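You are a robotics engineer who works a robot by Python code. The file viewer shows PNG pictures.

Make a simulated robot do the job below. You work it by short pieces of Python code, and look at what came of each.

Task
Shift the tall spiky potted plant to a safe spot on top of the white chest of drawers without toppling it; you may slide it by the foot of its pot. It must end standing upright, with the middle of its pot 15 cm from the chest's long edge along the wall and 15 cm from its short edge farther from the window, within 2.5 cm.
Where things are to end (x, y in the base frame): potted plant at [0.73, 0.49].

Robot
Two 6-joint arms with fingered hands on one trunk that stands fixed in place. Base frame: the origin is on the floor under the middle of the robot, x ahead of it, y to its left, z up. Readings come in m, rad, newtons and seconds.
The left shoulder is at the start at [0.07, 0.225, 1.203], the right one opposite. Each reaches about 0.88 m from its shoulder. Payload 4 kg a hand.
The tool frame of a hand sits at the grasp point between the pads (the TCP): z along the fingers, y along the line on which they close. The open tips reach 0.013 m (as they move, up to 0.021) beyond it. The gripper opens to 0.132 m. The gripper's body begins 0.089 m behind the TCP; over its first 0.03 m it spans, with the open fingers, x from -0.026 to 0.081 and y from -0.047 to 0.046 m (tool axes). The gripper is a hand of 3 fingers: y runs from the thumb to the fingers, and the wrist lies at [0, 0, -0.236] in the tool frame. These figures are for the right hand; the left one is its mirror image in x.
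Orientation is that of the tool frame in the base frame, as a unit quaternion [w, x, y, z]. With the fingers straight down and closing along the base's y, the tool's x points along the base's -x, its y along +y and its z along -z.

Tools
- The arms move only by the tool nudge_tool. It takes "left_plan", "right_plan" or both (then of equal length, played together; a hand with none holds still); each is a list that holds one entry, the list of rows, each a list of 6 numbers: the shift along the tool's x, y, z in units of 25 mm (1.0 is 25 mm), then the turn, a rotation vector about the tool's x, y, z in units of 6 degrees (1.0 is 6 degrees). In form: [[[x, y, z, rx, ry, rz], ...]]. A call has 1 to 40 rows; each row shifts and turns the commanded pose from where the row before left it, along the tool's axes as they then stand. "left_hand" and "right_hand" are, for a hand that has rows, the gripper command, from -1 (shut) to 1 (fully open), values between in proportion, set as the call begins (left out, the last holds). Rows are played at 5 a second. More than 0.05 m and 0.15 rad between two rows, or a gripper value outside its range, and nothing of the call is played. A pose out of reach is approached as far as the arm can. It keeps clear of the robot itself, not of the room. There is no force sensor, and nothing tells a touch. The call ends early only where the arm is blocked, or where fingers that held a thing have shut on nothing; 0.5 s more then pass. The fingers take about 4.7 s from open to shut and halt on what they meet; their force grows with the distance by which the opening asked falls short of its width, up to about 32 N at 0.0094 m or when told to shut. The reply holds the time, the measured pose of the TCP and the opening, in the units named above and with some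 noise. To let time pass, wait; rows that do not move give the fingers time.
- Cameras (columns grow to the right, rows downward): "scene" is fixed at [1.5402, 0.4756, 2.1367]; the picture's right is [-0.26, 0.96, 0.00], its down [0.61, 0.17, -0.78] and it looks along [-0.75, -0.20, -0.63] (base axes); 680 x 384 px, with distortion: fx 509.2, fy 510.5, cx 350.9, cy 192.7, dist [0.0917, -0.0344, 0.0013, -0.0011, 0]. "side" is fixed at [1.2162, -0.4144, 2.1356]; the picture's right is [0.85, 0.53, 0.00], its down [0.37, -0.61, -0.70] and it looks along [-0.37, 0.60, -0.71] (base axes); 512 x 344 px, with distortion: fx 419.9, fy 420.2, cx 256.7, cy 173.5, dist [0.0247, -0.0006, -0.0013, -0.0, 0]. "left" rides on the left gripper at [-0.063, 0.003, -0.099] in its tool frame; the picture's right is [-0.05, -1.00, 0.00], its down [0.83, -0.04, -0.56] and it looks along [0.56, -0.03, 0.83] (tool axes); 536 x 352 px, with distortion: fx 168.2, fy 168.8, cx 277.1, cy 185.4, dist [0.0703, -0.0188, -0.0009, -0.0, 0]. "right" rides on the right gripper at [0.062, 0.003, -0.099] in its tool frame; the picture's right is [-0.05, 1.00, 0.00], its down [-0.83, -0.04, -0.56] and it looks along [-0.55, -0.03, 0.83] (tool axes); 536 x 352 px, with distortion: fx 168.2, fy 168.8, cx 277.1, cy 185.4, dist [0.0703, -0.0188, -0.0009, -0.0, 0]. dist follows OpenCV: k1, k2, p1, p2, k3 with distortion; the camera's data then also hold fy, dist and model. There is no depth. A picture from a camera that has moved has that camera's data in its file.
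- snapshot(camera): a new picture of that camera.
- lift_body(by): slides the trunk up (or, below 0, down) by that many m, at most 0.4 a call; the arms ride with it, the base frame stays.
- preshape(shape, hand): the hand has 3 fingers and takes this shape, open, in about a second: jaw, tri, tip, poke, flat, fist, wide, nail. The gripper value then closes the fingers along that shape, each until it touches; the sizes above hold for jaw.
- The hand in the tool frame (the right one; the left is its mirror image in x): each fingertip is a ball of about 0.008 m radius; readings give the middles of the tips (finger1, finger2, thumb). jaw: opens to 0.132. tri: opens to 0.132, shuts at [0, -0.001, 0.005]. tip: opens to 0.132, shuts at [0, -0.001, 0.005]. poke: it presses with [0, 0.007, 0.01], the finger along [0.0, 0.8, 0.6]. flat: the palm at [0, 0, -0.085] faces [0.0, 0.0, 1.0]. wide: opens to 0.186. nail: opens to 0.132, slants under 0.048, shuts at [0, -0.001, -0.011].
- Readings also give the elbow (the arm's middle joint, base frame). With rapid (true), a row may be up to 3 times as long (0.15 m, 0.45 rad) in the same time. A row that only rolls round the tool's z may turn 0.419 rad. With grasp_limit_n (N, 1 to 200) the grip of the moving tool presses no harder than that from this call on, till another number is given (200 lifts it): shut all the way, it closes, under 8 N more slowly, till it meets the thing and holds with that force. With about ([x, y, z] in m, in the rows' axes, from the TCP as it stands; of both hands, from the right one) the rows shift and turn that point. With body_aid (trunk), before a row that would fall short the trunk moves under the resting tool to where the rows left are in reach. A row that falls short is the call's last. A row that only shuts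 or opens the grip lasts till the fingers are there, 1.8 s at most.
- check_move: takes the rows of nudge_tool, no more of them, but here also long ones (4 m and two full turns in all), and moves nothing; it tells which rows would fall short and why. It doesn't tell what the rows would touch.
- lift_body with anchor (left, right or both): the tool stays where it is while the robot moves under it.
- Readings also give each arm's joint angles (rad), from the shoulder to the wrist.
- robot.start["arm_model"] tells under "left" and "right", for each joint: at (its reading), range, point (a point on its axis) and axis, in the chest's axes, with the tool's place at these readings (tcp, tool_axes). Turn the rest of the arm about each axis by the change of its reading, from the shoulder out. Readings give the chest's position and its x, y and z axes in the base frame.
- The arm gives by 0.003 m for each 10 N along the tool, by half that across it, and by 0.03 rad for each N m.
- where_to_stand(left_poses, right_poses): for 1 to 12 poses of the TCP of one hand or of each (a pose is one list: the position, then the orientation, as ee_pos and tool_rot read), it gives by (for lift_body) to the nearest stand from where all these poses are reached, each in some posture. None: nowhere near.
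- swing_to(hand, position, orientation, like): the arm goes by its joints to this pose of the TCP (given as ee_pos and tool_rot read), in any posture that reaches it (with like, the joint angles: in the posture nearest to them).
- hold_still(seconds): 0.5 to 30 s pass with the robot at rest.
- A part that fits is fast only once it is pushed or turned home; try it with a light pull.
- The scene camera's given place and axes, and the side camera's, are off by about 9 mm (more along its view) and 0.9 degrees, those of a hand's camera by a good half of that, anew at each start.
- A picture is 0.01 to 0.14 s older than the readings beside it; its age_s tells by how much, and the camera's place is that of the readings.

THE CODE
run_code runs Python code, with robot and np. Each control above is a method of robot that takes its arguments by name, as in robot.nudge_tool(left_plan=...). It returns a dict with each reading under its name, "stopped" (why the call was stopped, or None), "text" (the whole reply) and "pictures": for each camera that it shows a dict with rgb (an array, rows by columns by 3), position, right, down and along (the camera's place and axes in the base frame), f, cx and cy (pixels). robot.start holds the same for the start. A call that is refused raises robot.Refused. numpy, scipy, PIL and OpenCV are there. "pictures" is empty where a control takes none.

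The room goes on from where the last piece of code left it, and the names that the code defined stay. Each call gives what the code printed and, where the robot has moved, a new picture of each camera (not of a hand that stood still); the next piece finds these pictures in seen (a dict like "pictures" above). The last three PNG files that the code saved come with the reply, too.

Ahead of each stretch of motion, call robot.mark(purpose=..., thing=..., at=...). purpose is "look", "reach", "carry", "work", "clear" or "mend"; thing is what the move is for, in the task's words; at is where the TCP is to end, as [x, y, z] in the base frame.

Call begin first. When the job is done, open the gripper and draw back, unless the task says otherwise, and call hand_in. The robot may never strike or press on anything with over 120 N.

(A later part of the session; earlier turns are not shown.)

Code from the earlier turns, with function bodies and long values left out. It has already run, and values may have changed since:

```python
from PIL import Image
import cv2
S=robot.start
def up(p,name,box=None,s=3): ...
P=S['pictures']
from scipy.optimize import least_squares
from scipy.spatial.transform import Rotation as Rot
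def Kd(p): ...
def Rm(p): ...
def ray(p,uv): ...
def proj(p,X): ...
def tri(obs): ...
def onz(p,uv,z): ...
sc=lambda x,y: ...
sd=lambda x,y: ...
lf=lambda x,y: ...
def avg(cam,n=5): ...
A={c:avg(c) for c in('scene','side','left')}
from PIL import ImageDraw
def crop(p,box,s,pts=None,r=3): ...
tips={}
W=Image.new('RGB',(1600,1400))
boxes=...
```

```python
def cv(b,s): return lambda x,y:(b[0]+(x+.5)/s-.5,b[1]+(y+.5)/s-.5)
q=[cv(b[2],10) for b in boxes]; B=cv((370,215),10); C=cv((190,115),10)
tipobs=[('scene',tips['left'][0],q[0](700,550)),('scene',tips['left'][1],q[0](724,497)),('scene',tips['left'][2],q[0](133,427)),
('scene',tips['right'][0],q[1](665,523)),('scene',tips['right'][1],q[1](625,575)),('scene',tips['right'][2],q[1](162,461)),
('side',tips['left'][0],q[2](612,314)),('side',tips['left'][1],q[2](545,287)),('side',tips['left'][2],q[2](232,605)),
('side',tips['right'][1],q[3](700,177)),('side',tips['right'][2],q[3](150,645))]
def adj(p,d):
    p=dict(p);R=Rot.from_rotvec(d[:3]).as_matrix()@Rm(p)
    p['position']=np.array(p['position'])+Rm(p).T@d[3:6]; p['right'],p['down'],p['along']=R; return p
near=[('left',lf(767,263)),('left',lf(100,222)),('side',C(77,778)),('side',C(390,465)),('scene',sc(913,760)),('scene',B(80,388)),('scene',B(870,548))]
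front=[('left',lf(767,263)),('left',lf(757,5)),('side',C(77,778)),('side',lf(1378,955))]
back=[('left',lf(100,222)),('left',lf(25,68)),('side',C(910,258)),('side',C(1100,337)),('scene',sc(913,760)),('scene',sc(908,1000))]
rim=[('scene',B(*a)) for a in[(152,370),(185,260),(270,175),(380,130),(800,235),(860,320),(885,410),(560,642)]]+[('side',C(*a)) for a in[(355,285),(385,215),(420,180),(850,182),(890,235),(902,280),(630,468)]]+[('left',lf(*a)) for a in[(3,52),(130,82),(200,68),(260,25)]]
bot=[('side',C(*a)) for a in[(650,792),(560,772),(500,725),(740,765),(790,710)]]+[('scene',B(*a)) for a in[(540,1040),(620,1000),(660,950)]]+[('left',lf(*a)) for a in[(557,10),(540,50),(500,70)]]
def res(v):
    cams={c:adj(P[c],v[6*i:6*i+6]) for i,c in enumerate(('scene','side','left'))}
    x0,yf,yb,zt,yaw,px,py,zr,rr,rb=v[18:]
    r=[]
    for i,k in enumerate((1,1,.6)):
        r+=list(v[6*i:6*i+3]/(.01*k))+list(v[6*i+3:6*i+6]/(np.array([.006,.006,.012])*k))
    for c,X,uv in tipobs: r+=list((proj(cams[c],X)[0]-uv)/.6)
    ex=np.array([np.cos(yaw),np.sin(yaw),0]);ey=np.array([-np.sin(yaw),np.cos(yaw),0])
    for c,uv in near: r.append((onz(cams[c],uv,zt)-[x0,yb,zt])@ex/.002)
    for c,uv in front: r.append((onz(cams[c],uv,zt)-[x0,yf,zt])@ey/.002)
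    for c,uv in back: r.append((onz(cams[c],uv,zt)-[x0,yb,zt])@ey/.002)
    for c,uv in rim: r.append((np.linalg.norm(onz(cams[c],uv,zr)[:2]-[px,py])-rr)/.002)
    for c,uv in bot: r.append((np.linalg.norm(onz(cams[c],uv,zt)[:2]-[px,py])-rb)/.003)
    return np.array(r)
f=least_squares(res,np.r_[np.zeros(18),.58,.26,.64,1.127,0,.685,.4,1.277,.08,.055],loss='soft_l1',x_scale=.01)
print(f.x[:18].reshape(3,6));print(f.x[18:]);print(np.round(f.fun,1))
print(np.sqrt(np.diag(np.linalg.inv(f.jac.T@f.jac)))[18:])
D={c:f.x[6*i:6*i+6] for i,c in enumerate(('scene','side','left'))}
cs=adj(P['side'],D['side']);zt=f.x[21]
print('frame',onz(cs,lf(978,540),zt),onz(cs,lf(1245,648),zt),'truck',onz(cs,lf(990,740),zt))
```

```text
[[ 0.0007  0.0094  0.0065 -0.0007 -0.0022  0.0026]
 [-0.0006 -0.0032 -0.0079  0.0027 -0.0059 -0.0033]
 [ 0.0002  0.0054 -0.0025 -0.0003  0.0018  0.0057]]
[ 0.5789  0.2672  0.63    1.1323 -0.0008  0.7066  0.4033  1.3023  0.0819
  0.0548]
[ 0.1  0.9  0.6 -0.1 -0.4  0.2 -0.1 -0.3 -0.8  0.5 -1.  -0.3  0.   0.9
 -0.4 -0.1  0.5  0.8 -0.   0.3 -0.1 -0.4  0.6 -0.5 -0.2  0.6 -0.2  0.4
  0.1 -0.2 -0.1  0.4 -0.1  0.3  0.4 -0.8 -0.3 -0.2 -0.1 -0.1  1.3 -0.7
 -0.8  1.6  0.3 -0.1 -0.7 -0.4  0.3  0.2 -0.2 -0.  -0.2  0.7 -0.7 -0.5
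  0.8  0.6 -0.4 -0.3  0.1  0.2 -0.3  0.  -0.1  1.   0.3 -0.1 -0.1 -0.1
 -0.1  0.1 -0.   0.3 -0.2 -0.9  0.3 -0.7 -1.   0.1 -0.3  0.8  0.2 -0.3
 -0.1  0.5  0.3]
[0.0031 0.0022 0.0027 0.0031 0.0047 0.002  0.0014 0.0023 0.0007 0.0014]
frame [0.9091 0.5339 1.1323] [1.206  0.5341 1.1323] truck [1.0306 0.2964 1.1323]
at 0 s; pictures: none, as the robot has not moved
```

```python
x0,yf,yb,zt,yaw,px,py,zr,rr,rb=f.x[18:]
def circ(c,z,r,n=60):
    t=np.linspace(0,2*np.pi,n,endpoint=False);return np.c_[c[0]+r*np.cos(t),c[1]+r*np.sin(t),np.full(n,z)]
def potpts(c): return np.vstack([circ(c,zt,rb),circ(c,zr,rr),circ(c,zr-.036,.080),circ(c,zt+.04,.060)])
cams={c:adj(A[c],D[c]) for c in D}
W=Image.new('RGB',(1760,960))
W.paste(crop(A['scene'],(370,215,480,335),8,proj(cams['scene'],potpts((px,py))),1.5),(0,0))
W.paste(crop(A['side'],(190,115,300,215),8,proj(cams['side'],potpts((px,py))),1.5),(880,0))
W.save('a.png')
crop(A['left'],(0,0,290,100),5,proj(cams['left'],potpts((px,py))),2).save('b.png')
for a,b in[(sd(333,110),sc(440,92)),(sd(213,183),sc(405,92)),(sd(315,150),sc(308,262)),(sd(565,175),sc(662,343)),(sd(638,308),sc(522,288)),(sd(438,215),sc(635,143))]:
    print(tri([(cams['side'],a),(cams['scene'],b)]))
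M=S['arm_model']['left'];cp=np.array(S['chest position']);cR=np.array(S['chest axes']).T
def fk(qv):
    R=np.eye(3);t=np.zeros(3);pts=[]
    for i in range(7):
        p=np.array(M['point'][i]);a=np.array(M['axis'][i]);pts.append(R@p+t)
        Ri=Rot.from_rotvec(a*(qv[i]-M['at'][i])).as_matrix()
        t=t+R@(p-Ri@p);R=R@Ri
    return cp+cR@(R@M['tcp']+t),cR@R@np.array(M['tool_axes']).T,cp+np.array(pts)@cR.T
print(fk(S['left_joint angles']))
def ori(yaw,pitch):
    y,p=np.radians([yaw,pitch]);z=np.array([np.cos(y)*np.cos(p),np.sin(y)*np.cos(p),-np.sin(p)]);ey=np.array([-np.sin(y),np.cos(y),0])
    return Rot.from_matrix(np.c_[np.cross(ey,z),ey,z])
def ik(p,R,q0):
    def e(qv):
        a,b,_=fk(qv);return np.r_[a-p,.3*Rot.from_matrix(b@R.as_matrix().T).as_rotvec(),qv[2]]
    s=least_squares(e,q0);return s.x,s.cost
for yw in(45,60,75):
    for c in((px,py),(.73,.487)):
        qq,cost=ik(np.r_[c,zt+.04],ori(yw,5),np.array([2,0,0,1,-1,-1,1.]));print(yw,qq,round(cost,6),fk(qq)[2][[3,5]].ravel())
```

```text
(array([0.6788, 0.3697, 1.5633]), [np.float64(0.0034234931541298435), np.float64(0.0034234931541300157)])
(array([0.6272, 0.3481, 1.5239]), [np.float64(0.001777708042083927), np.float64(0.0017777080420839227)])
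(array([0.7115, 0.3352, 1.5364]), [np.float64(0.038486145233039566), np.float64(0.038486145233039136)])
(array([0.7352, 0.4718, 1.4971]), [np.float64(0.00038123272276367623), np.float64(0.0003812327227637876)])
(array([0.7935, 0.4091, 1.5192]), [np.float64(0.031407150669387526), np.float64(0.03140715066938754)])
(array([0.6746, 0.4385, 1.5098]), [np.float64(0.03141933365994408), np.float64(0.031419333659943774)])
(array([0.5242, 0.2242, 1.3909]), array([[-0.9999, -0.0001,  0.015 ],
       [-0.0001,  1.    ,  0.0002],
       [-0.015 ,  0.0002, -0.9999]]), array([[0.0708, 0.1543, 1.2024],
       [0.0708, 0.2243, 1.2024],
       [0.1129, 0.2243, 1.2896],
       [0.2378, 0.2242, 1.4801],
       [0.3206, 0.2242, 1.5461],
       [0.5207, 0.2242, 1.6271],
       [0.5215, 0.2242, 1.5722]]))
45 [ 2.388   0.0402  0.      1.6903 -2.2106 -1.0286  4.1487] 0.0 [0.3133 0.2372 1.4169 0.5402 0.2369 1.193 ]
45 [ 2.3305  0.268   0.      1.5357 -2.3918 -0.9646  4.0622] 0.0 [0.3171 0.3097 1.3949 0.5636 0.3206 1.193 ]
60 [ 2.2722 -0.0635 -0.      1.4503 -1.8155 -1.1401  3.9341] 0.0 [0.3362 0.2038 1.3872 0.589  0.1995 1.193 ]
60 [ 2.2053  0.136   0.      1.3064 -1.9814 -1.0772  3.8679] 0.0 [0.3461 0.268  1.3677 0.6123 0.2832 1.193 ]
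75 [ 2.102  -0.098   0.      1.1001 -1.5509 -1.3479  3.7071] 0.0 [0.3629 0.1927 1.3391 0.6457 0.176  1.193 ]
75 [ 2.0155  0.066  -0.      0.9267 -1.6682 -1.2591  3.6211] 0.0 [0.3744 0.2455 1.3138 0.6691 0.2597 1.193 ]
at 0 s; pictures: a.png, b.png
```

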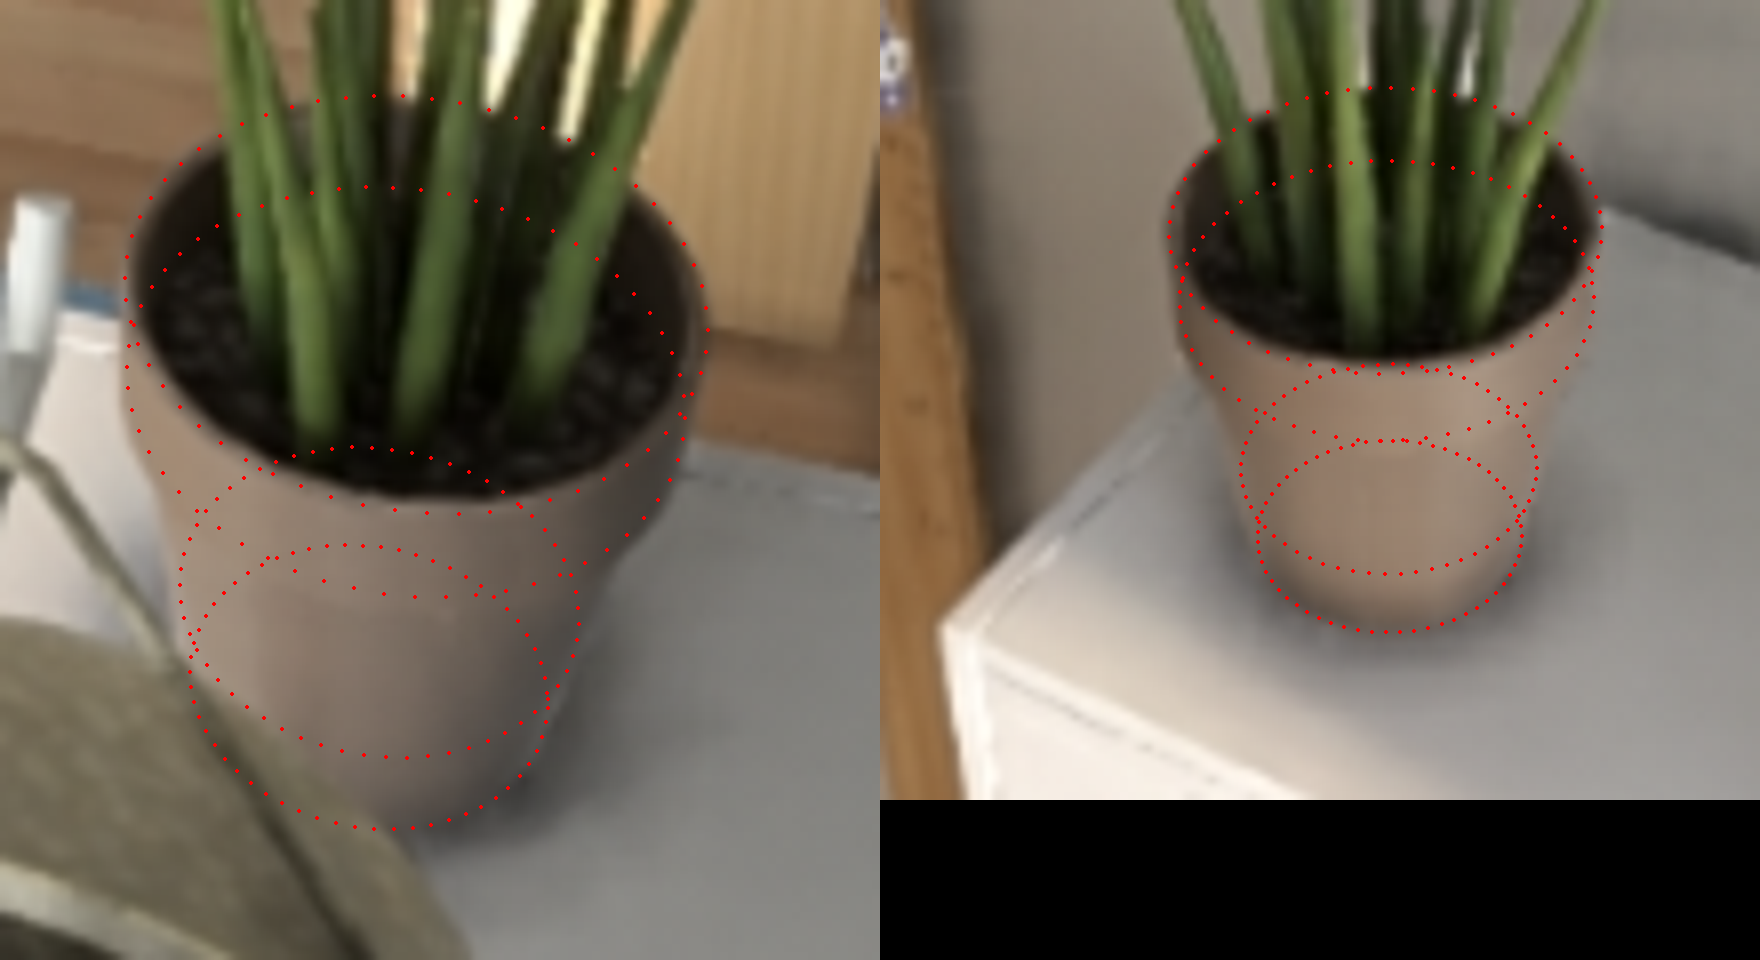

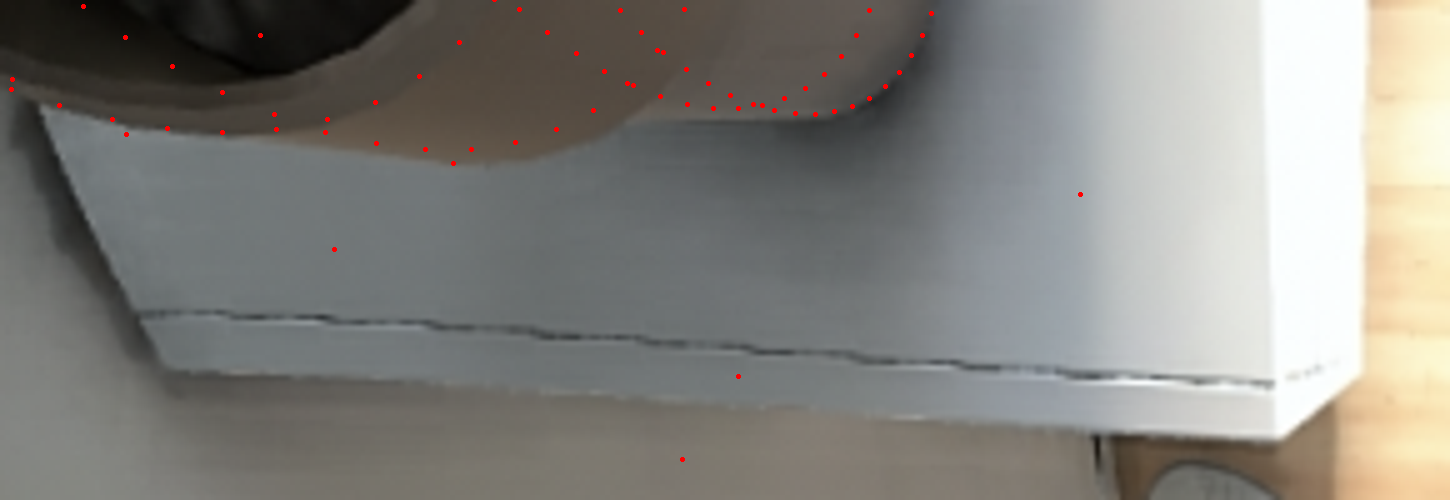

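```python
r=robot.snapshot(camera='side');print(r['text'])
t,Rt,pts=fk(S['left_joint angles'])
X=np.vstack([pts[[1,3,5,6]],t,np.array(S['left_ee_pos'])+[0,0,.236],S['left_ee_pos']])
W=Image.new('RGB',(1700,1100))
W.paste(crop(A['side'],(50,30,210,170),6,proj(cams['side'],X),3),(0,0))
W.paste(crop(A['scene'],(320,50,420,200),7,proj(cams['scene'],X),3),(970,0))
W.save('a.png')
```

```text
taken
at 0 s; pictures: a.png
```

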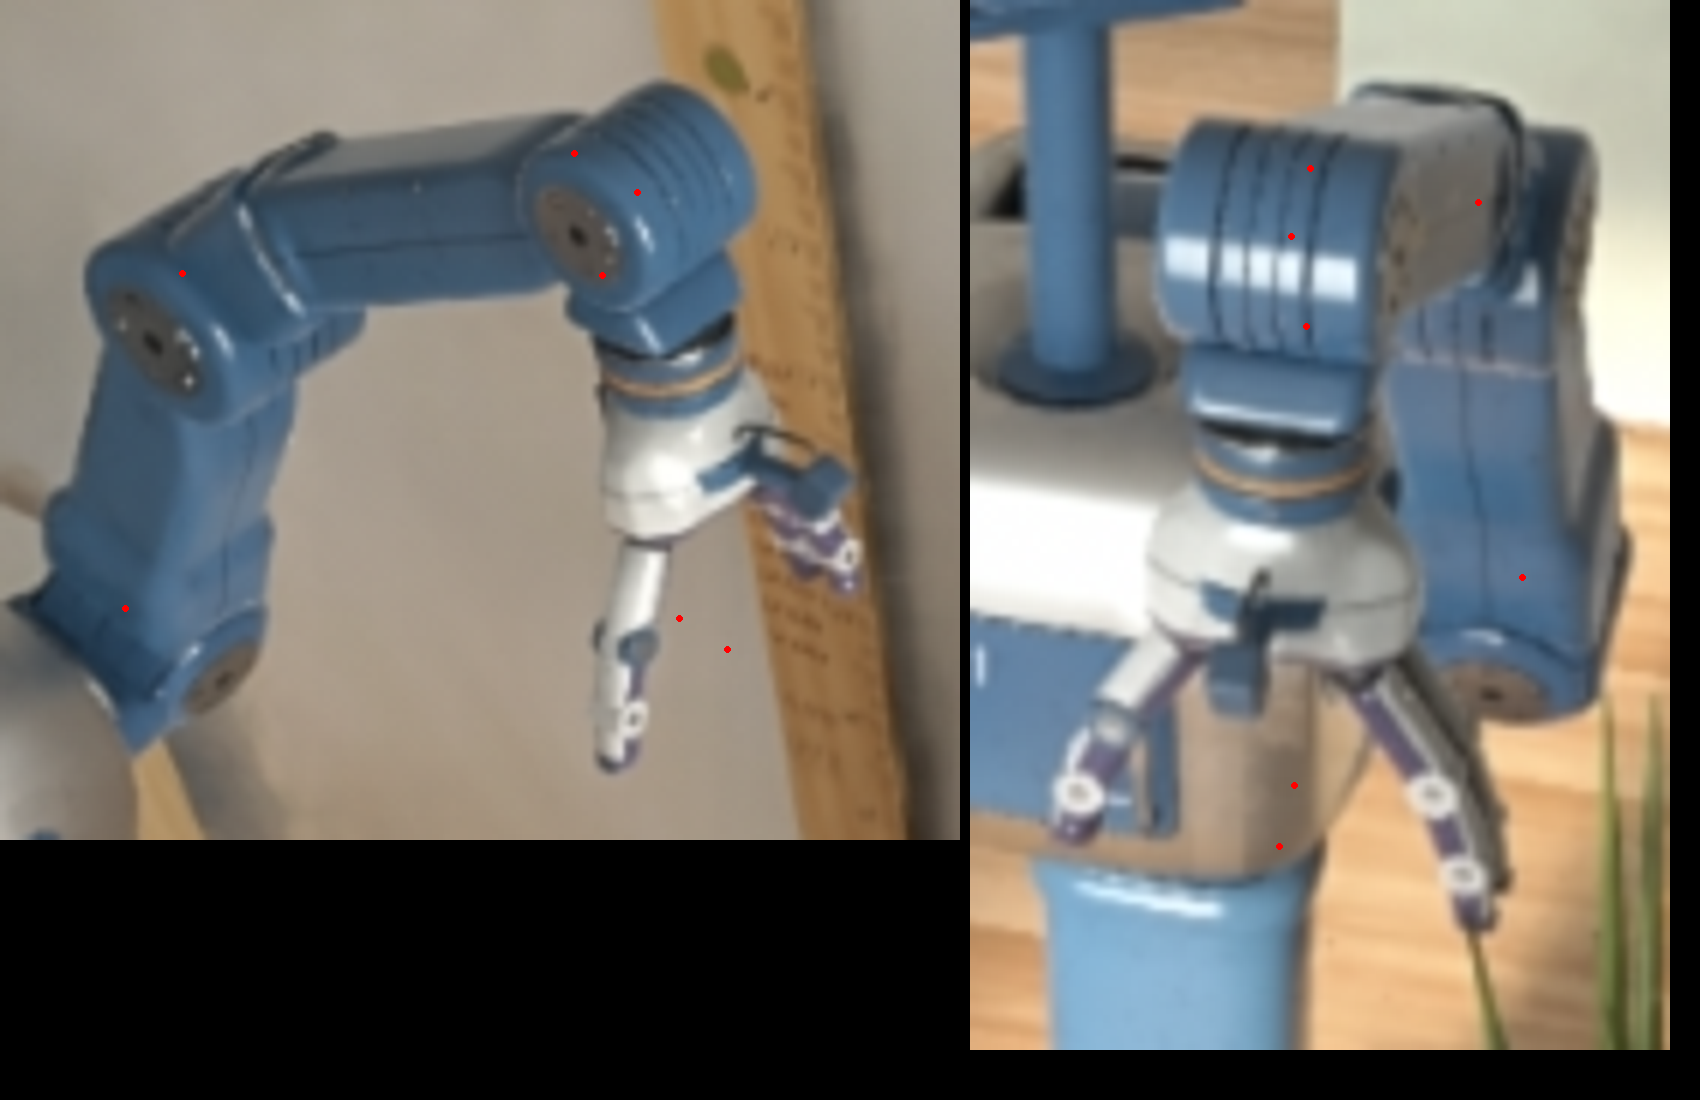

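```python
Ry=Rot.from_rotvec([0,.0172,0]).as_matrix()
cp=Ry@np.array(S['chest position']);cR=Ry@np.array(S['chest axes']).T
q0=np.array(S['left_joint angles']);print(fk(q0)[:2])
def rot(r): return Rot.from_quat(np.roll(r['left_tool_rot'],-1))
def rows_from(p,R,poses):
    out=[]
    for p2,R2 in poses:
        out.append(list(map(float,np.r_[R.inv().apply(p2-p)/.025,np.degrees((R.inv()*R2).as_rotvec())/6])));p,R=p2,R2
    return out
hand=[(x,y,z,.011) for x in(-.012,.012) for y,z in[(.074,.005),(.062,-.04),(.035,-.09)]]+[(0,-y,z,.012) for y,z in[(.074,.005),(.062,-.04),(.035,-.09)]]+[(-.066,0,-.105,.018),(0,.02,-.12,.033),(0,-.02,-.12,.033),(0,0,-.17,.033),(0,0,-.236,.05)]
hand=np.array(hand)
def clear(p,R,c=None):
    c=(px,py) if c is None else c
    X=p+R.apply(hand[:,:3]);r=hand[:,3]
    lo=np.array([x0,yf,0]);hi=np.array([1.4,.66,zt])
    dc=np.linalg.norm(X-np.clip(X,lo,hi),axis=1)-r
    rad=np.interp(X[:,2],[zt,zt+.12,zt+.128,zr,1.4,1.56],[.055,.072,.081,.083,.085,.115])
    dp=np.linalg.norm(X[:,:2]-c,axis=1)-rad-r
    return dc.min(),dp.min()
for yw in(55,65):
    Rg=ori(yw,6);pre=np.r_[px,py,zt+.04]-.125*Rg.apply([0,0,1])+[0,0,.012]
    q1,cost=ik(pre,Rg,np.array([2.3,-.1,0,1.5,1.3,1.1,.8]));print(yw,pre,q1,cost)
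    poses=[]
    for s in np.linspace(0,1,29)[1:]:
        a,b,_=fk(q0+s*(q1-q0));poses.append((a,Rot.from_matrix(b)))
    for a,b in poses[1::2]: print(a,b.apply([0,0,1]),np.round(clear(a,b),3))
    rows=rows_from(np.array(S['left_ee_pos']),rot(S),poses)
    print(robot.check_move(left_plan=[rows])['text'])
```

```text
(array([0.548 , 0.2242, 1.3817]), array([[-1.    , -0.0001, -0.0022],
       [-0.0001,  1.    ,  0.0002],
       [ 0.0022,  0.0002, -1.    ]]))
55 [0.6353 0.3015 1.1974] [ 2.6247 -0.4706  0.      1.8818  1.5894  0.9563  0.9462] 3.2856045302004563e-16
[0.588  0.1855 1.3577] [ 0.1146 -0.0838 -0.9899] [0.203 0.081]
[0.6241 0.1464 1.3373] [ 0.2251 -0.1748 -0.9585] [0.182 0.09 ]
[0.6566 0.1102 1.3206] [ 0.3315 -0.2592 -0.9071] [0.175 0.105]
[0.6862 0.0802 1.3068] [ 0.4364 -0.3241 -0.8393] [0.177 0.121]
[0.7132 0.0591 1.295 ] [ 0.5411 -0.3585 -0.7607] [0.181 0.138]
[0.7372 0.0488 1.2839] [ 0.6443 -0.3543 -0.6777] [0.181 0.154]
[0.7574 0.0507 1.2724] [ 0.7416 -0.3065 -0.5968] [0.172 0.169]
[0.772  0.065  1.2596] [ 0.8254 -0.2142 -0.5223] [0.153 0.179]
[0.7788 0.0909 1.2454] [ 0.8862 -0.0806 -0.4562] [0.124 0.164]
[0.7755 0.1267 1.2305] [ 0.9139  0.0866 -0.3967] [0.088 0.134]
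[0.7602 0.1695 1.2163] [ 0.8993  0.276  -0.3391] [0.053 0.088]
[0.7315 0.2158 1.2046] [ 0.8369  0.4724 -0.2763] [0.036 0.044]
[0.6895 0.2613 1.1977] [ 0.7257  0.6582 -0.2004] [0.035 0.028]
[0.6353 0.3015 1.1974] [ 0.5704  0.8147 -0.1045] [0.042 0.063]
left hand would fall short: row 18, 19, 20, 21, 22, 23, 24, 25, 26, 27, 28 (row 18: the arm would meet the robot's body; short by 0.011 m and 0.052 rad; the last pose is in reach with the trunk moved by -0.25 m; with body_aid the robot looks for a place from which the rows are in reach)
left fingertips at the last pose, as now bent (base frame): [[0.579, 0.349, 1.209], [0.577, 0.347, 1.185], [0.7, 0.262, 1.198]]
65 [0.6541 0.2906 1.1974] [ 2.4833 -0.4462 -0.      1.6123  1.8013  1.1566  0.7371] 2.4569952400611937e-20
[0.595  0.1823 1.3597] [ 0.1371 -0.101  -0.9854] [0.204 0.079]
[0.6379 0.1395 1.3437] [ 0.2675 -0.2095 -0.9405] [0.188 0.087]
[0.6769 0.1002 1.3333] [ 0.3909 -0.3076 -0.8675] [0.189 0.1  ]
[0.7127 0.0682 1.3272] [ 0.5097 -0.379  -0.7724] [0.2   0.115]
[0.7454 0.0469 1.3234] [ 0.6246 -0.4103 -0.6645] [0.21  0.131]
[0.7746 0.0383 1.3197] [ 0.7337 -0.3927 -0.5545] [0.213 0.147]
[0.7988 0.0434 1.3138] [ 0.8312 -0.3225 -0.4529] [0.204 0.163]
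[0.816  0.0618 1.304 ] [ 0.9079 -0.2015 -0.3677] [0.183 0.177]
[0.8235 0.0919 1.2896] [ 0.9523 -0.037  -0.3029] [0.152 0.166]
[0.8186 0.1309 1.2709] [ 0.9531  0.159  -0.2575] [0.115 0.133]
[0.7994 0.1747 1.2497] [ 0.9012  0.37   -0.2256] [0.079 0.091]
[0.7648 0.2191 1.2284] [ 0.7924  0.5773 -0.1971] [0.058 0.043]
[0.7156 0.2593 1.21  ] [ 0.6288  0.7608 -0.1605] [0.046 0.025]
[0.6541 0.2906 1.1974] [ 0.4203  0.9013 -0.1045] [0.042 0.063]
left hand would fall short: row 18, 19, 20, 21, 22, 23, 24, 25, 26, 27, 28 (row 18: the arm can't take that pose from this posture; short by 0.014 m and 0.07 rad; the last pose is in reach with the trunk moved by -0.3 m; with body_aid the robot looks for a place from which the rows are in reach)
left fingertips at the last pose, as now bent (base frame): [[0.59, 0.327, 1.209], [0.589, 0.325, 1.185], [0.724, 0.262, 1.198]]
at 0 s; pictures: scene, side
```

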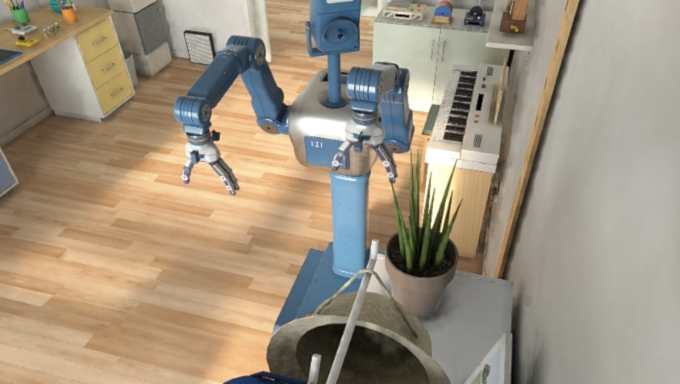

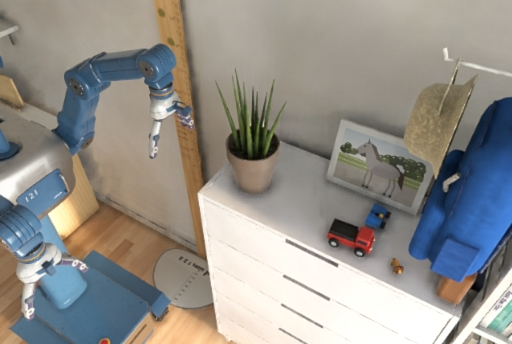

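```python
def plan(yw,back,n=30,pw=3.,lift=.012):
    Rg=ori(yw,6);pre=np.r_[px,py,zt+.04]-back*Rg.apply([0,0,1])+[0,0,lift]
    q1,cost=ik(pre,Rg,np.array([2.3,-.1,0,1.5,1.3,1.1,.8]))
    poses=[];qs=[];q7=q0[6]
    u=np.linspace(0,1,n+1);v=np.minimum(1,np.minimum((u[1:]+u[:-1])/2,1-(u[1:]+u[:-1])/2)/.15+.15);ss=np.cumsum(v)/v.sum()
    for s in ss:
        qq=q0+s*(q1-q0);qq[4]=q1[4]*s**pw;qq[1]=q1[1]*(1-(1-s)**2)
        def e(x):
            qq[6]=x[0];return [fk(qq)[1][2,1]]
        q7=least_squares(e,[q7]).x[0];qq[6]=q7
        a,b,_=fk(qq);poses.append((a,Rot.from_matrix(b)));qs.append(qq)
    return poses,qs
for yw,bk in((35,.125),(40,.12)):
    poses,qs=plan(yw,bk)
    print(yw)
    for (a,b),qq in list(zip(poses,qs))[1::2]: print(a,np.round(b.apply([0,0,1]),2),np.round(clear(a,b),3),np.round(qq,2))
    rows=rows_from(np.array(S['left_ee_pos']),rot(S),poses)
    print(np.linalg.norm(np.array(rows)[:,:3],axis=1).max()*.025,np.radians(np.linalg.norm(np.array(rows)[:,3:],axis=1).max()*6))
    print(robot.check_move(left_plan=[rows])['text'])
```

```text
35
[0.5625 0.2204 1.3707] [ 0.04  0.01 -1.  ] [0.224 0.071] [ 2.7  -0.01 -0.    0.78  0.   -1.86  1.81]
[0.5926 0.2124 1.3471] [ 0.13  0.03 -0.99] [0.198 0.07 ] [ 2.7  -0.03 -0.    0.87  0.   -1.68  1.79]
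[0.6257 0.2035 1.3195] [ 0.24  0.04 -0.97] [0.168 0.054] [ 2.71 -0.06 -0.    0.99  0.   -1.46  1.78]
[0.6544 0.1952 1.2937] [ 0.34  0.05 -0.94] [0.141 0.048] [ 2.71 -0.08 -0.    1.1   0.01 -1.24  1.75]
[0.6783 0.1872 1.27  ] [ 0.45  0.04 -0.89] [0.117 0.05 ] [ 2.72 -0.1  -0.    1.22  0.02 -1.02  1.72]
[0.6972 0.1801 1.2487] [ 0.54  0.03 -0.84] [0.096 0.066] [ 2.73 -0.12 -0.    1.33  0.05 -0.8   1.69]
[0.7108 0.1746 1.2304] [ 0.63  0.02 -0.78] [0.078 0.075] [ 2.74 -0.14 -0.    1.45  0.08 -0.59  1.65]
[0.7192 0.1725 1.2154] [ 0.71  0.01 -0.7 ] [0.063 0.08 ] [ 2.74 -0.15 -0.    1.56  0.12 -0.37  1.61]
[0.7222 0.1754 1.204 ] [ 0.79  0.01 -0.62] [0.051 0.079] [ 2.75 -0.17 -0.    1.68  0.18 -0.15  1.56]
[0.7194 0.1857 1.1964] [ 0.85  0.04 -0.52] [0.041 0.068] [ 2.76 -0.18 -0.    1.79  0.26  0.07  1.51]
[0.7098 0.2052 1.1921] [ 0.9   0.11 -0.43] [0.036 0.048] [ 2.76 -0.18 -0.    1.91  0.35  0.29  1.47]
[0.6913 0.2352 1.1909] [ 0.92  0.21 -0.32] [0.035 0.021] [ 2.77 -0.19 -0.    2.02  0.47  0.51  1.43]
[0.6611 0.2753 1.1922] [ 0.91  0.36 -0.22] [0.036 0.011] [ 2.78 -0.19 -0.    2.14  0.6   0.73  1.39]
[0.6251 0.3136 1.1953] [ 0.85  0.5  -0.14] [0.039 0.039] [ 2.78 -0.19 -0.    2.23  0.73  0.91  1.37]
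[0.6048 0.332  1.1974] [ 0.81  0.57 -0.1 ] [0.043 0.063] [ 2.78 -0.19 -0.    2.28  0.8   0.99  1.37]
0.028640607135787123 0.2806890719205636
left hand would fall short: row 20, 21, 22, 23, 24, 25, 26, 27, 28, 29, 30 (row 20: the arm can't take that pose from this posture; short by 0.006 m and 0.052 rad; another posture of the arm reaches the last pose; with body_aid the robot looks for a place from which the rows are in reach)
left fingertips at the last pose, as now bent (base frame): [[0.568, 0.396, 1.209], [0.566, 0.395, 1.185], [0.652, 0.273, 1.197]]
40
[0.5626 0.2182 1.3709] [ 0.04  0.01 -1.  ] [0.225 0.067] [ 2.69 -0.02  0.    0.78  0.   -1.86  1.94]
[0.5928 0.2059 1.3476] [ 0.13  0.04 -0.99] [0.199 0.079] [ 2.7  -0.05  0.    0.87  0.   -1.69  1.91]
[0.6262 0.1921 1.3203] [ 0.24  0.07 -0.97] [0.169 0.068] [ 2.7  -0.09  0.    0.97  0.   -1.47  1.89]
[0.6554 0.1791 1.2944] [ 0.34  0.07 -0.94] [0.143 0.065] [ 2.71 -0.13  0.    1.08  0.01 -1.26  1.86]
[0.6799 0.1669 1.2704] [ 0.45  0.07 -0.89] [0.12  0.071] [ 2.71 -0.16  0.    1.19  0.03 -1.04  1.82]
[0.6997 0.1559 1.2488] [ 0.54  0.06 -0.84] [0.102 0.09 ] [ 2.71 -0.19  0.    1.3   0.06 -0.83  1.78]
[0.7145 0.147  1.2299] [ 0.63  0.04 -0.78] [0.087 0.102] [ 2.72 -0.21  0.    1.41  0.1  -0.61  1.73]
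[0.7245 0.1421 1.2146] [ 0.71  0.02 -0.7 ] [0.076 0.111] [ 2.72 -0.24  0.    1.52  0.15 -0.4   1.67]
[0.7296 0.1436 1.2032] [ 0.78  0.02 -0.62] [0.066 0.111] [ 2.73 -0.26  0.    1.62  0.23 -0.18  1.61]
[0.7295 0.154  1.1959] [ 0.85  0.04 -0.53] [0.053 0.101] [ 2.73 -0.27  0.    1.73  0.32  0.03  1.55]
[0.7229 0.176  1.1924] [ 0.9   0.11 -0.42] [0.039 0.078] [ 2.73 -0.28  0.    1.84  0.44  0.25  1.48]
[0.7068 0.2111 1.1919] [ 0.92  0.23 -0.32] [0.036 0.043] [ 2.74 -0.29  0.    1.95  0.58  0.46  1.42]
[0.6767 0.259  1.1934] [ 0.89  0.4  -0.22] [0.037 0.015] [ 2.74 -0.3   0.    2.06  0.75  0.67  1.36]
[0.638  0.3048 1.1956] [ 0.82  0.56 -0.14] [0.04  0.034] [ 2.74 -0.3   0.    2.15  0.92  0.85  1.32]
[0.6152 0.3266 1.1969] [ 0.76  0.64 -0.1 ] [0.042 0.058] [ 2.75 -0.3   0.    2.19  1.    0.93  1.31]
0.03260770085737916 0.4141261449811946
left hand would fall short: row 20, 21, 22, 23, 24, 25, 26, 27, 28, 29, 30 (row 20: the arm can't take that pose from this posture; short by 0.005 m and 0.035 rad; another posture of the arm reaches the last pose; with body_aid the robot looks for a place from which the rows are in reach)
left fingertips at the last pose, as now bent (base frame): [[0.573, 0.387, 1.208], [0.571, 0.385, 1.184], [0.667, 0.271, 1.197]]
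at 0 s; pictures: scene, side
```

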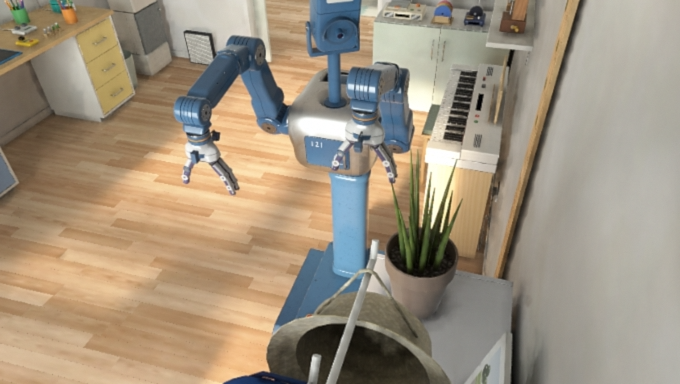

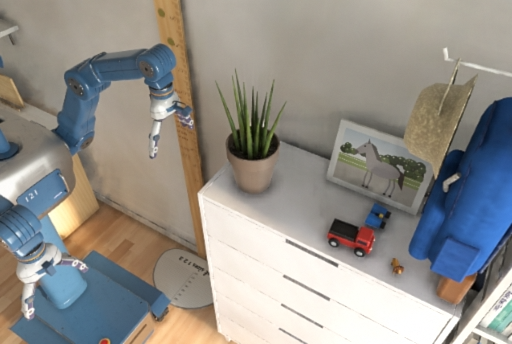

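```python
goal=np.array([.73,.487]);c0=np.array([px,py]);d=(goal-c0)/np.linalg.norm(goal-c0);hd=np.degrees(np.arctan2(d[1],d[0]));print(hd,np.linalg.norm(goal-c0))
Rp=ori(hd-6,45)*Rot.from_rotvec([0,0,np.pi]);print(Rp.as_matrix())
def seat(tp,p,R):
    X=p+R.apply(tp);X=X[[int(np.argmax(np.array(tp)[:2,0])),2]]
    rad=rb+(X[:,2]-zt)*.14+.008
    return least_squares(lambda c:np.linalg.norm(X[:,:2]-c,axis=1)-rad,p[:2]+.05*d).x,X
tp=np.array([[-.012,.042,.011],[.012,.042,.011],[0,-.042,.011]])
off,X=seat(tp,np.array([0,0,zt+.03]),Rp);print(off,X,np.degrees(np.arctan2(*(off-X[:,:2]).T[::-1])))
pre=np.r_[c0-off-.03*d,zt+.042];print(pre)
def ease(n,k=.25):
    u=(np.arange(n)+.5)/n;v=np.minimum(1,np.minimum(u,1-u)/k+.1);return np.cumsum(v)/v.sum()
p0=np.array(S['left_ee_pos']);R0=rot(S);rv=(R0.inv()*Rp).as_rotvec()
mid=pre+np.r_[-.075*d,.075]
poses=[((1-s)**2*p0+2*s*(1-s)*mid+s*s*pre,R0*Rot.from_rotvec(rv*s)) for s in ease(20)]
qq=q0
for a,b in poses:
    qq,_=ik(a,b,qq);print(a,np.round(clear(a,b),3),np.round(qq,2))
rows=rows_from(p0,R0,poses)
print(np.linalg.norm(np.array(rows)[:,:3],axis=1).max()*.025,np.radians(np.linalg.norm(np.array(rows)[:,3:],axis=1).max()*6))
more=[(np.r_[c0-off,zt+.03],Rp),(np.r_[goal-off,zt+.03],Rp)]
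for a,b in more:
    qq,_=ik(a,b,qq);print(a,np.round(qq,2))
print(clear(*more[0]))
print(robot.check_move(left_plan=[rows_from(p0,R0,poses+more)])['text'])
```

```text
74.40673052784464 0.08688144764282339
[[ 0.2602  0.9298  0.2602]
 [ 0.6575 -0.368   0.6575]
 [ 0.7071  0.     -0.7071]]
[0.0175 0.0609] [[ 0.045  -0.0003  1.163 ]
 [-0.0362  0.0227  1.1546]] [114.1729  35.4233]
[0.681  0.3135 1.1743]
[0.5527 0.226  1.3789] [0.231 0.07 ] [ 2.67 -0.   -0.    0.71 -0.01 -1.95  1.54]
[0.5581 0.2269 1.3723] [0.226 0.068] [ 2.64 -0.01  0.    0.68 -0.02 -1.96  1.49]
[0.566  0.2283 1.3626] [0.218 0.062] [ 2.6  -0.02 -0.    0.65 -0.05 -1.97  1.42]
[0.5762 0.2304 1.3499] [0.207 0.05 ] [ 2.55 -0.03  0.    0.61 -0.08 -1.98  1.33]
[0.5883 0.2335 1.3344] [0.194 0.038] [ 2.49 -0.05  0.    0.56 -0.13 -1.98  1.2 ]
[0.5997 0.237  1.3194] [0.18  0.028] [ 2.43 -0.06  0.    0.53 -0.18 -1.97  1.08]
[0.6104 0.2409 1.3048] [0.165 0.021] [ 2.39 -0.08 -0.    0.51 -0.23 -1.95  0.97]
[0.6204 0.2453 1.2907] [0.146 0.012] [ 2.37 -0.09  0.    0.52 -0.27 -1.92  0.85]
[0.6296 0.2501 1.277 ] [0.128 0.007] [ 2.35 -0.1   0.    0.56 -0.32 -1.87  0.75]
[0.6382 0.2554 1.2638] [0.11  0.005] [ 2.35 -0.12 -0.    0.61 -0.36 -1.8   0.65]
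[0.646  0.2611 1.251 ] [0.094 0.006] [ 2.36 -0.13  0.    0.68 -0.4  -1.73  0.56]
[0.6531 0.2673 1.2387] [0.078 0.015] [ 2.37 -0.14 -0.    0.76 -0.44 -1.65  0.47]
[0.6596 0.2739 1.2269] [0.066 0.022] [ 2.38 -0.15  0.    0.84 -0.48 -1.56  0.39]
[0.6653 0.2809 1.2154] [0.056 0.027] [ 2.4  -0.15 -0.    0.92 -0.52 -1.47  0.31]
[0.6703 0.2884 1.2045] [0.047 0.033] [ 2.42 -0.16 -0.    1.01 -0.57 -1.37  0.24]
[0.6746 0.2963 1.194 ] [0.04  0.037] [ 2.44 -0.16  0.    1.1  -0.62 -1.27  0.17]
[0.6775 0.303  1.1859] [0.034 0.04 ] [ 2.46 -0.16 -0.    1.17 -0.66 -1.19  0.12]
[0.6794 0.3082 1.18  ] [0.027 0.042] [ 2.47 -0.15 -0.    1.22 -0.7  -1.14  0.09]
[0.6805 0.3117 1.1762] [0.022 0.041] [ 2.48 -0.15  0.    1.26 -0.72 -1.1   0.07]
[0.681  0.3135 1.1743] [0.019 0.038] [ 2.48 -0.15  0.    1.27 -0.74 -1.08  0.06]
0.019882663316985343 0.12794620582499477
[0.6891 0.3424 1.1623] [ 2.45 -0.08  0.    1.26 -0.8  -1.05  0.06]
[0.7125 0.4261 1.1623] [ 2.36  0.09 -0.    1.11 -0.91 -1.04 -0.05]
(np.float64(0.006979184719828734), np.float64(0.019570367929338275))
left hand would fall short: row 4, 5, 6, 7, 8, 9 (row 4: joint 5 at its end (1 is at the shoulder); short by 0.016 m and 0.105 rad; another posture of the arm reaches the last pose; with body_aid the robot looks for a place from which the rows are in reach)
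left fingertips at the last pose, as now bent (base frame): [[0.78, 0.394, 1.152], [0.786, 0.41, 1.169], [0.644, 0.456, 1.16]]
at 0 s; pictures: scene, side
```

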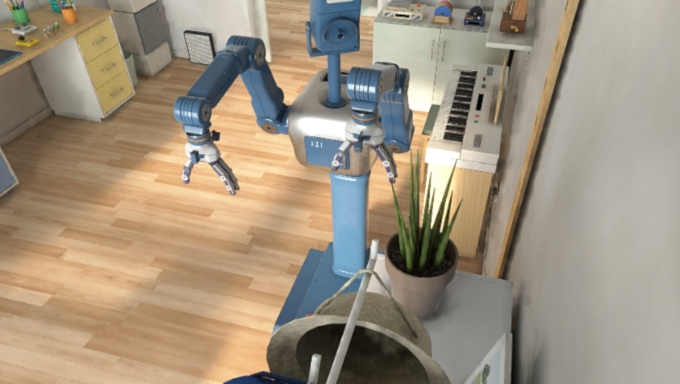

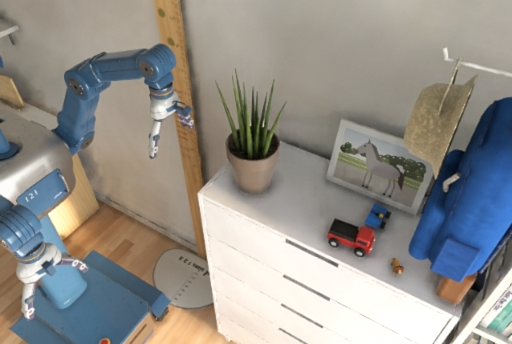

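```python
zp=zt+.036
off,X=seat(tp,np.array([0,0,zp]),Rp)
pre=np.r_[c0-off-.03*d,zp+.008]
m1=np.array([.565,.215,1.29]);m2=pre+np.r_[-.085*d,.03]
poses=[((1-s)**3*p0+3*s*(1-s)**2*m1+3*s*s*(1-s)*m2+s**3*pre,R0*Rot.from_rotvec(rv*s)) for s in ease(20)]
qq=q0
for a,b in poses:
    qq,_=ik(a,b,qq);print(a,np.round(clear(a,b),3),np.round(qq,2))
rows=rows_from(p0,R0,poses)
more=[(np.r_[c0-off,zp],Rp),(np.r_[goal-off,zp],Rp),(np.r_[goal-off-.11*d,zp+.05],Rp)]
print(robot.check_move(left_plan=[rows_from(p0,R0,poses+more)])['text'])
```

```text
[0.5505 0.2252 1.3787] [0.231 0.072] [ 2.68 -0.    0.    0.73 -0.01 -1.94  1.54]
[0.5519 0.2245 1.3719] [0.226 0.074] [ 2.68 -0.01 -0.    0.74 -0.02 -1.94  1.5 ]
[0.5545 0.2237 1.3616] [0.217 0.074] [ 2.67 -0.03  0.    0.76 -0.04 -1.92  1.43]
[0.5589 0.2229 1.3481] [0.205 0.068] [ 2.65 -0.04 -0.    0.79 -0.06 -1.9   1.34]
[0.5656 0.2227 1.3315] [0.191 0.061] [ 2.63 -0.07  0.    0.81 -0.1  -1.88  1.23]
[0.5735 0.2232 1.3154] [0.176 0.055] [ 2.6  -0.09 -0.    0.82 -0.14 -1.85  1.12]
[0.5823 0.2246 1.2996] [0.162 0.05 ] [ 2.57 -0.11 -0.    0.84 -0.18 -1.82  1.02]
[0.5919 0.2268 1.2845] [0.147 0.043] [ 2.54 -0.13  0.    0.85 -0.22 -1.78  0.91]
[0.602  0.2301 1.2699] [0.133 0.036] [ 2.52 -0.15 -0.    0.86 -0.26 -1.74  0.81]
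[0.6124 0.2344 1.2559] [0.117 0.032] [ 2.49 -0.17 -0.    0.88 -0.3  -1.69  0.71]
[0.6229 0.2397 1.2427] [0.098 0.032] [ 2.48 -0.18 -0.    0.9  -0.35 -1.64  0.62]
[0.6333 0.2462 1.2303] [0.079 0.039] [ 2.46 -0.19  0.    0.93 -0.39 -1.58  0.52]
[0.6433 0.2539 1.2188] [0.062 0.041] [ 2.45 -0.19  0.    0.97 -0.44 -1.51  0.43]
[0.6528 0.2629 1.2082] [0.049 0.043] [ 2.45 -0.2  -0.    1.02 -0.49 -1.43  0.35]
[0.6615 0.2731 1.1986] [0.041 0.046] [ 2.45 -0.19 -0.    1.07 -0.54 -1.35  0.27]
[0.6692 0.2848 1.19  ] [0.036 0.047] [ 2.46 -0.19  0.    1.13 -0.6  -1.26  0.19]
[0.6745 0.2951 1.184 ] [0.032 0.047] [ 2.47 -0.18  0.    1.18 -0.65 -1.19  0.13]
[0.6779 0.3035 1.1799] [0.027 0.046] [ 2.48 -0.17 -0.    1.23 -0.69 -1.14  0.09]
[0.6799 0.3094 1.1775] [0.023 0.042] [ 2.48 -0.16 -0.    1.26 -0.72 -1.1   0.07]
[0.6808 0.3125 1.1763] [0.021 0.038] [ 2.49 -0.15  0.    1.27 -0.73 -1.08  0.05]
every row is in reach
left fingertips at the last pose, as now bent (base frame): [[0.75, 0.287, 1.207], [0.756, 0.303, 1.224], [0.614, 0.349, 1.215]]
at 0 s; pictures: scene, side
```

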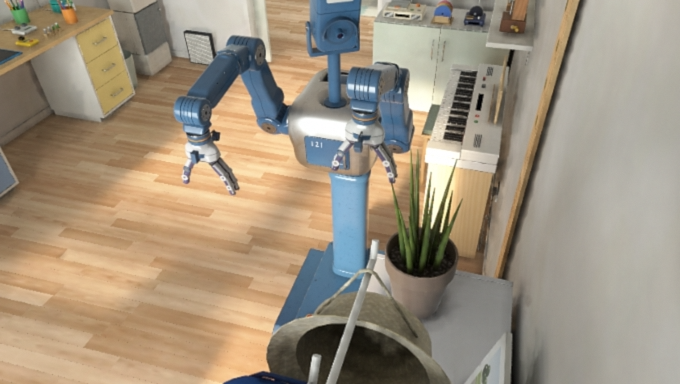

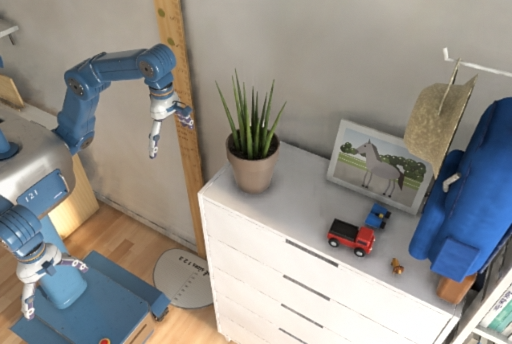

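```python
robot.mark(purpose="reach",thing="foot of the potted plant's pot",at=[float(v) for v in pre])
r1=robot.nudge_tool(left_plan=[rows],left_hand=0.04)
print(r1['text']);print(pre,np.array(r1['left_ee_pos'])-pre,np.degrees((Rp.inv()*rot(r1)).as_rotvec()))
A1={c:avg(c,3) for c in('scene','side','left')}
T=np.array(r1['left_ee_pos'])+rot(r1).apply(r1['left_fingertips'])
crop(A1['side'],(160,100,320,240),8,proj(cams['side'],np.vstack([T,circ(c0,zt,rb),circ(c0,zr,rr)])),2).save('a.png')
crop(A1['left'],(0,0,536,352),3,proj(A1['left'],np.vstack([T,circ(c0,zt,rb),circ(c0,zt+.035,.06)])),2).save('b.png')
```

```text
t: 5.2
left_ee_pos: [0.6816, 0.3119, 1.1767]
left_tool_rot: [-0.213, 0.763, 0.522, 0.317]
left_grip_width: 0.0692
left_shape: jaw
left_fingertips: [[-0.0128, 0.0423, 0.0053], [0.0122, 0.042, 0.0049], [0.0001, -0.0433, 0.0036]]
left_joint angles: [2.494, -0.154, 0.0, 1.281, -0.731, -1.073, 0.061]
left_elbow: [0.2847, 0.1758, 1.4428]
right_ee_pos: [0.5473, -0.225, 1.2411]
right_tool_rot: [-0.001, 0.0, 1.0, 0.0]
right_grip_width: 0.1318
right_shape: jaw
right_fingertips: [[0.012, 0.0745, 0.0044], [-0.0114, 0.0738, 0.0048], [0.0005, -0.0749, 0.0037]]
right_joint angles: [2.819, 0.0, 0.0, 1.381, 0.0, -1.422, -1.571]
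right_elbow: [0.199, -0.2242, 1.4991]
left joints allow a turn about the tool's z of: [2.967, -2.967]
trunk travel left (down, up): [-0.736, 0.104]
chest position: [0.0232, -0.0001, 1.2037]
chest axes: [[0.9998, 0.0, -0.019], [0.0, 1.0, 0.0], [0.019, 0.0, 0.9998]]
[0.6808 0.3125 1.1763] [ 0.0008 -0.0006  0.0004] [-0.0921 -0.1079 -0.3868]
at 5 s; pictures: scene, left, side, a.png, b.png
```

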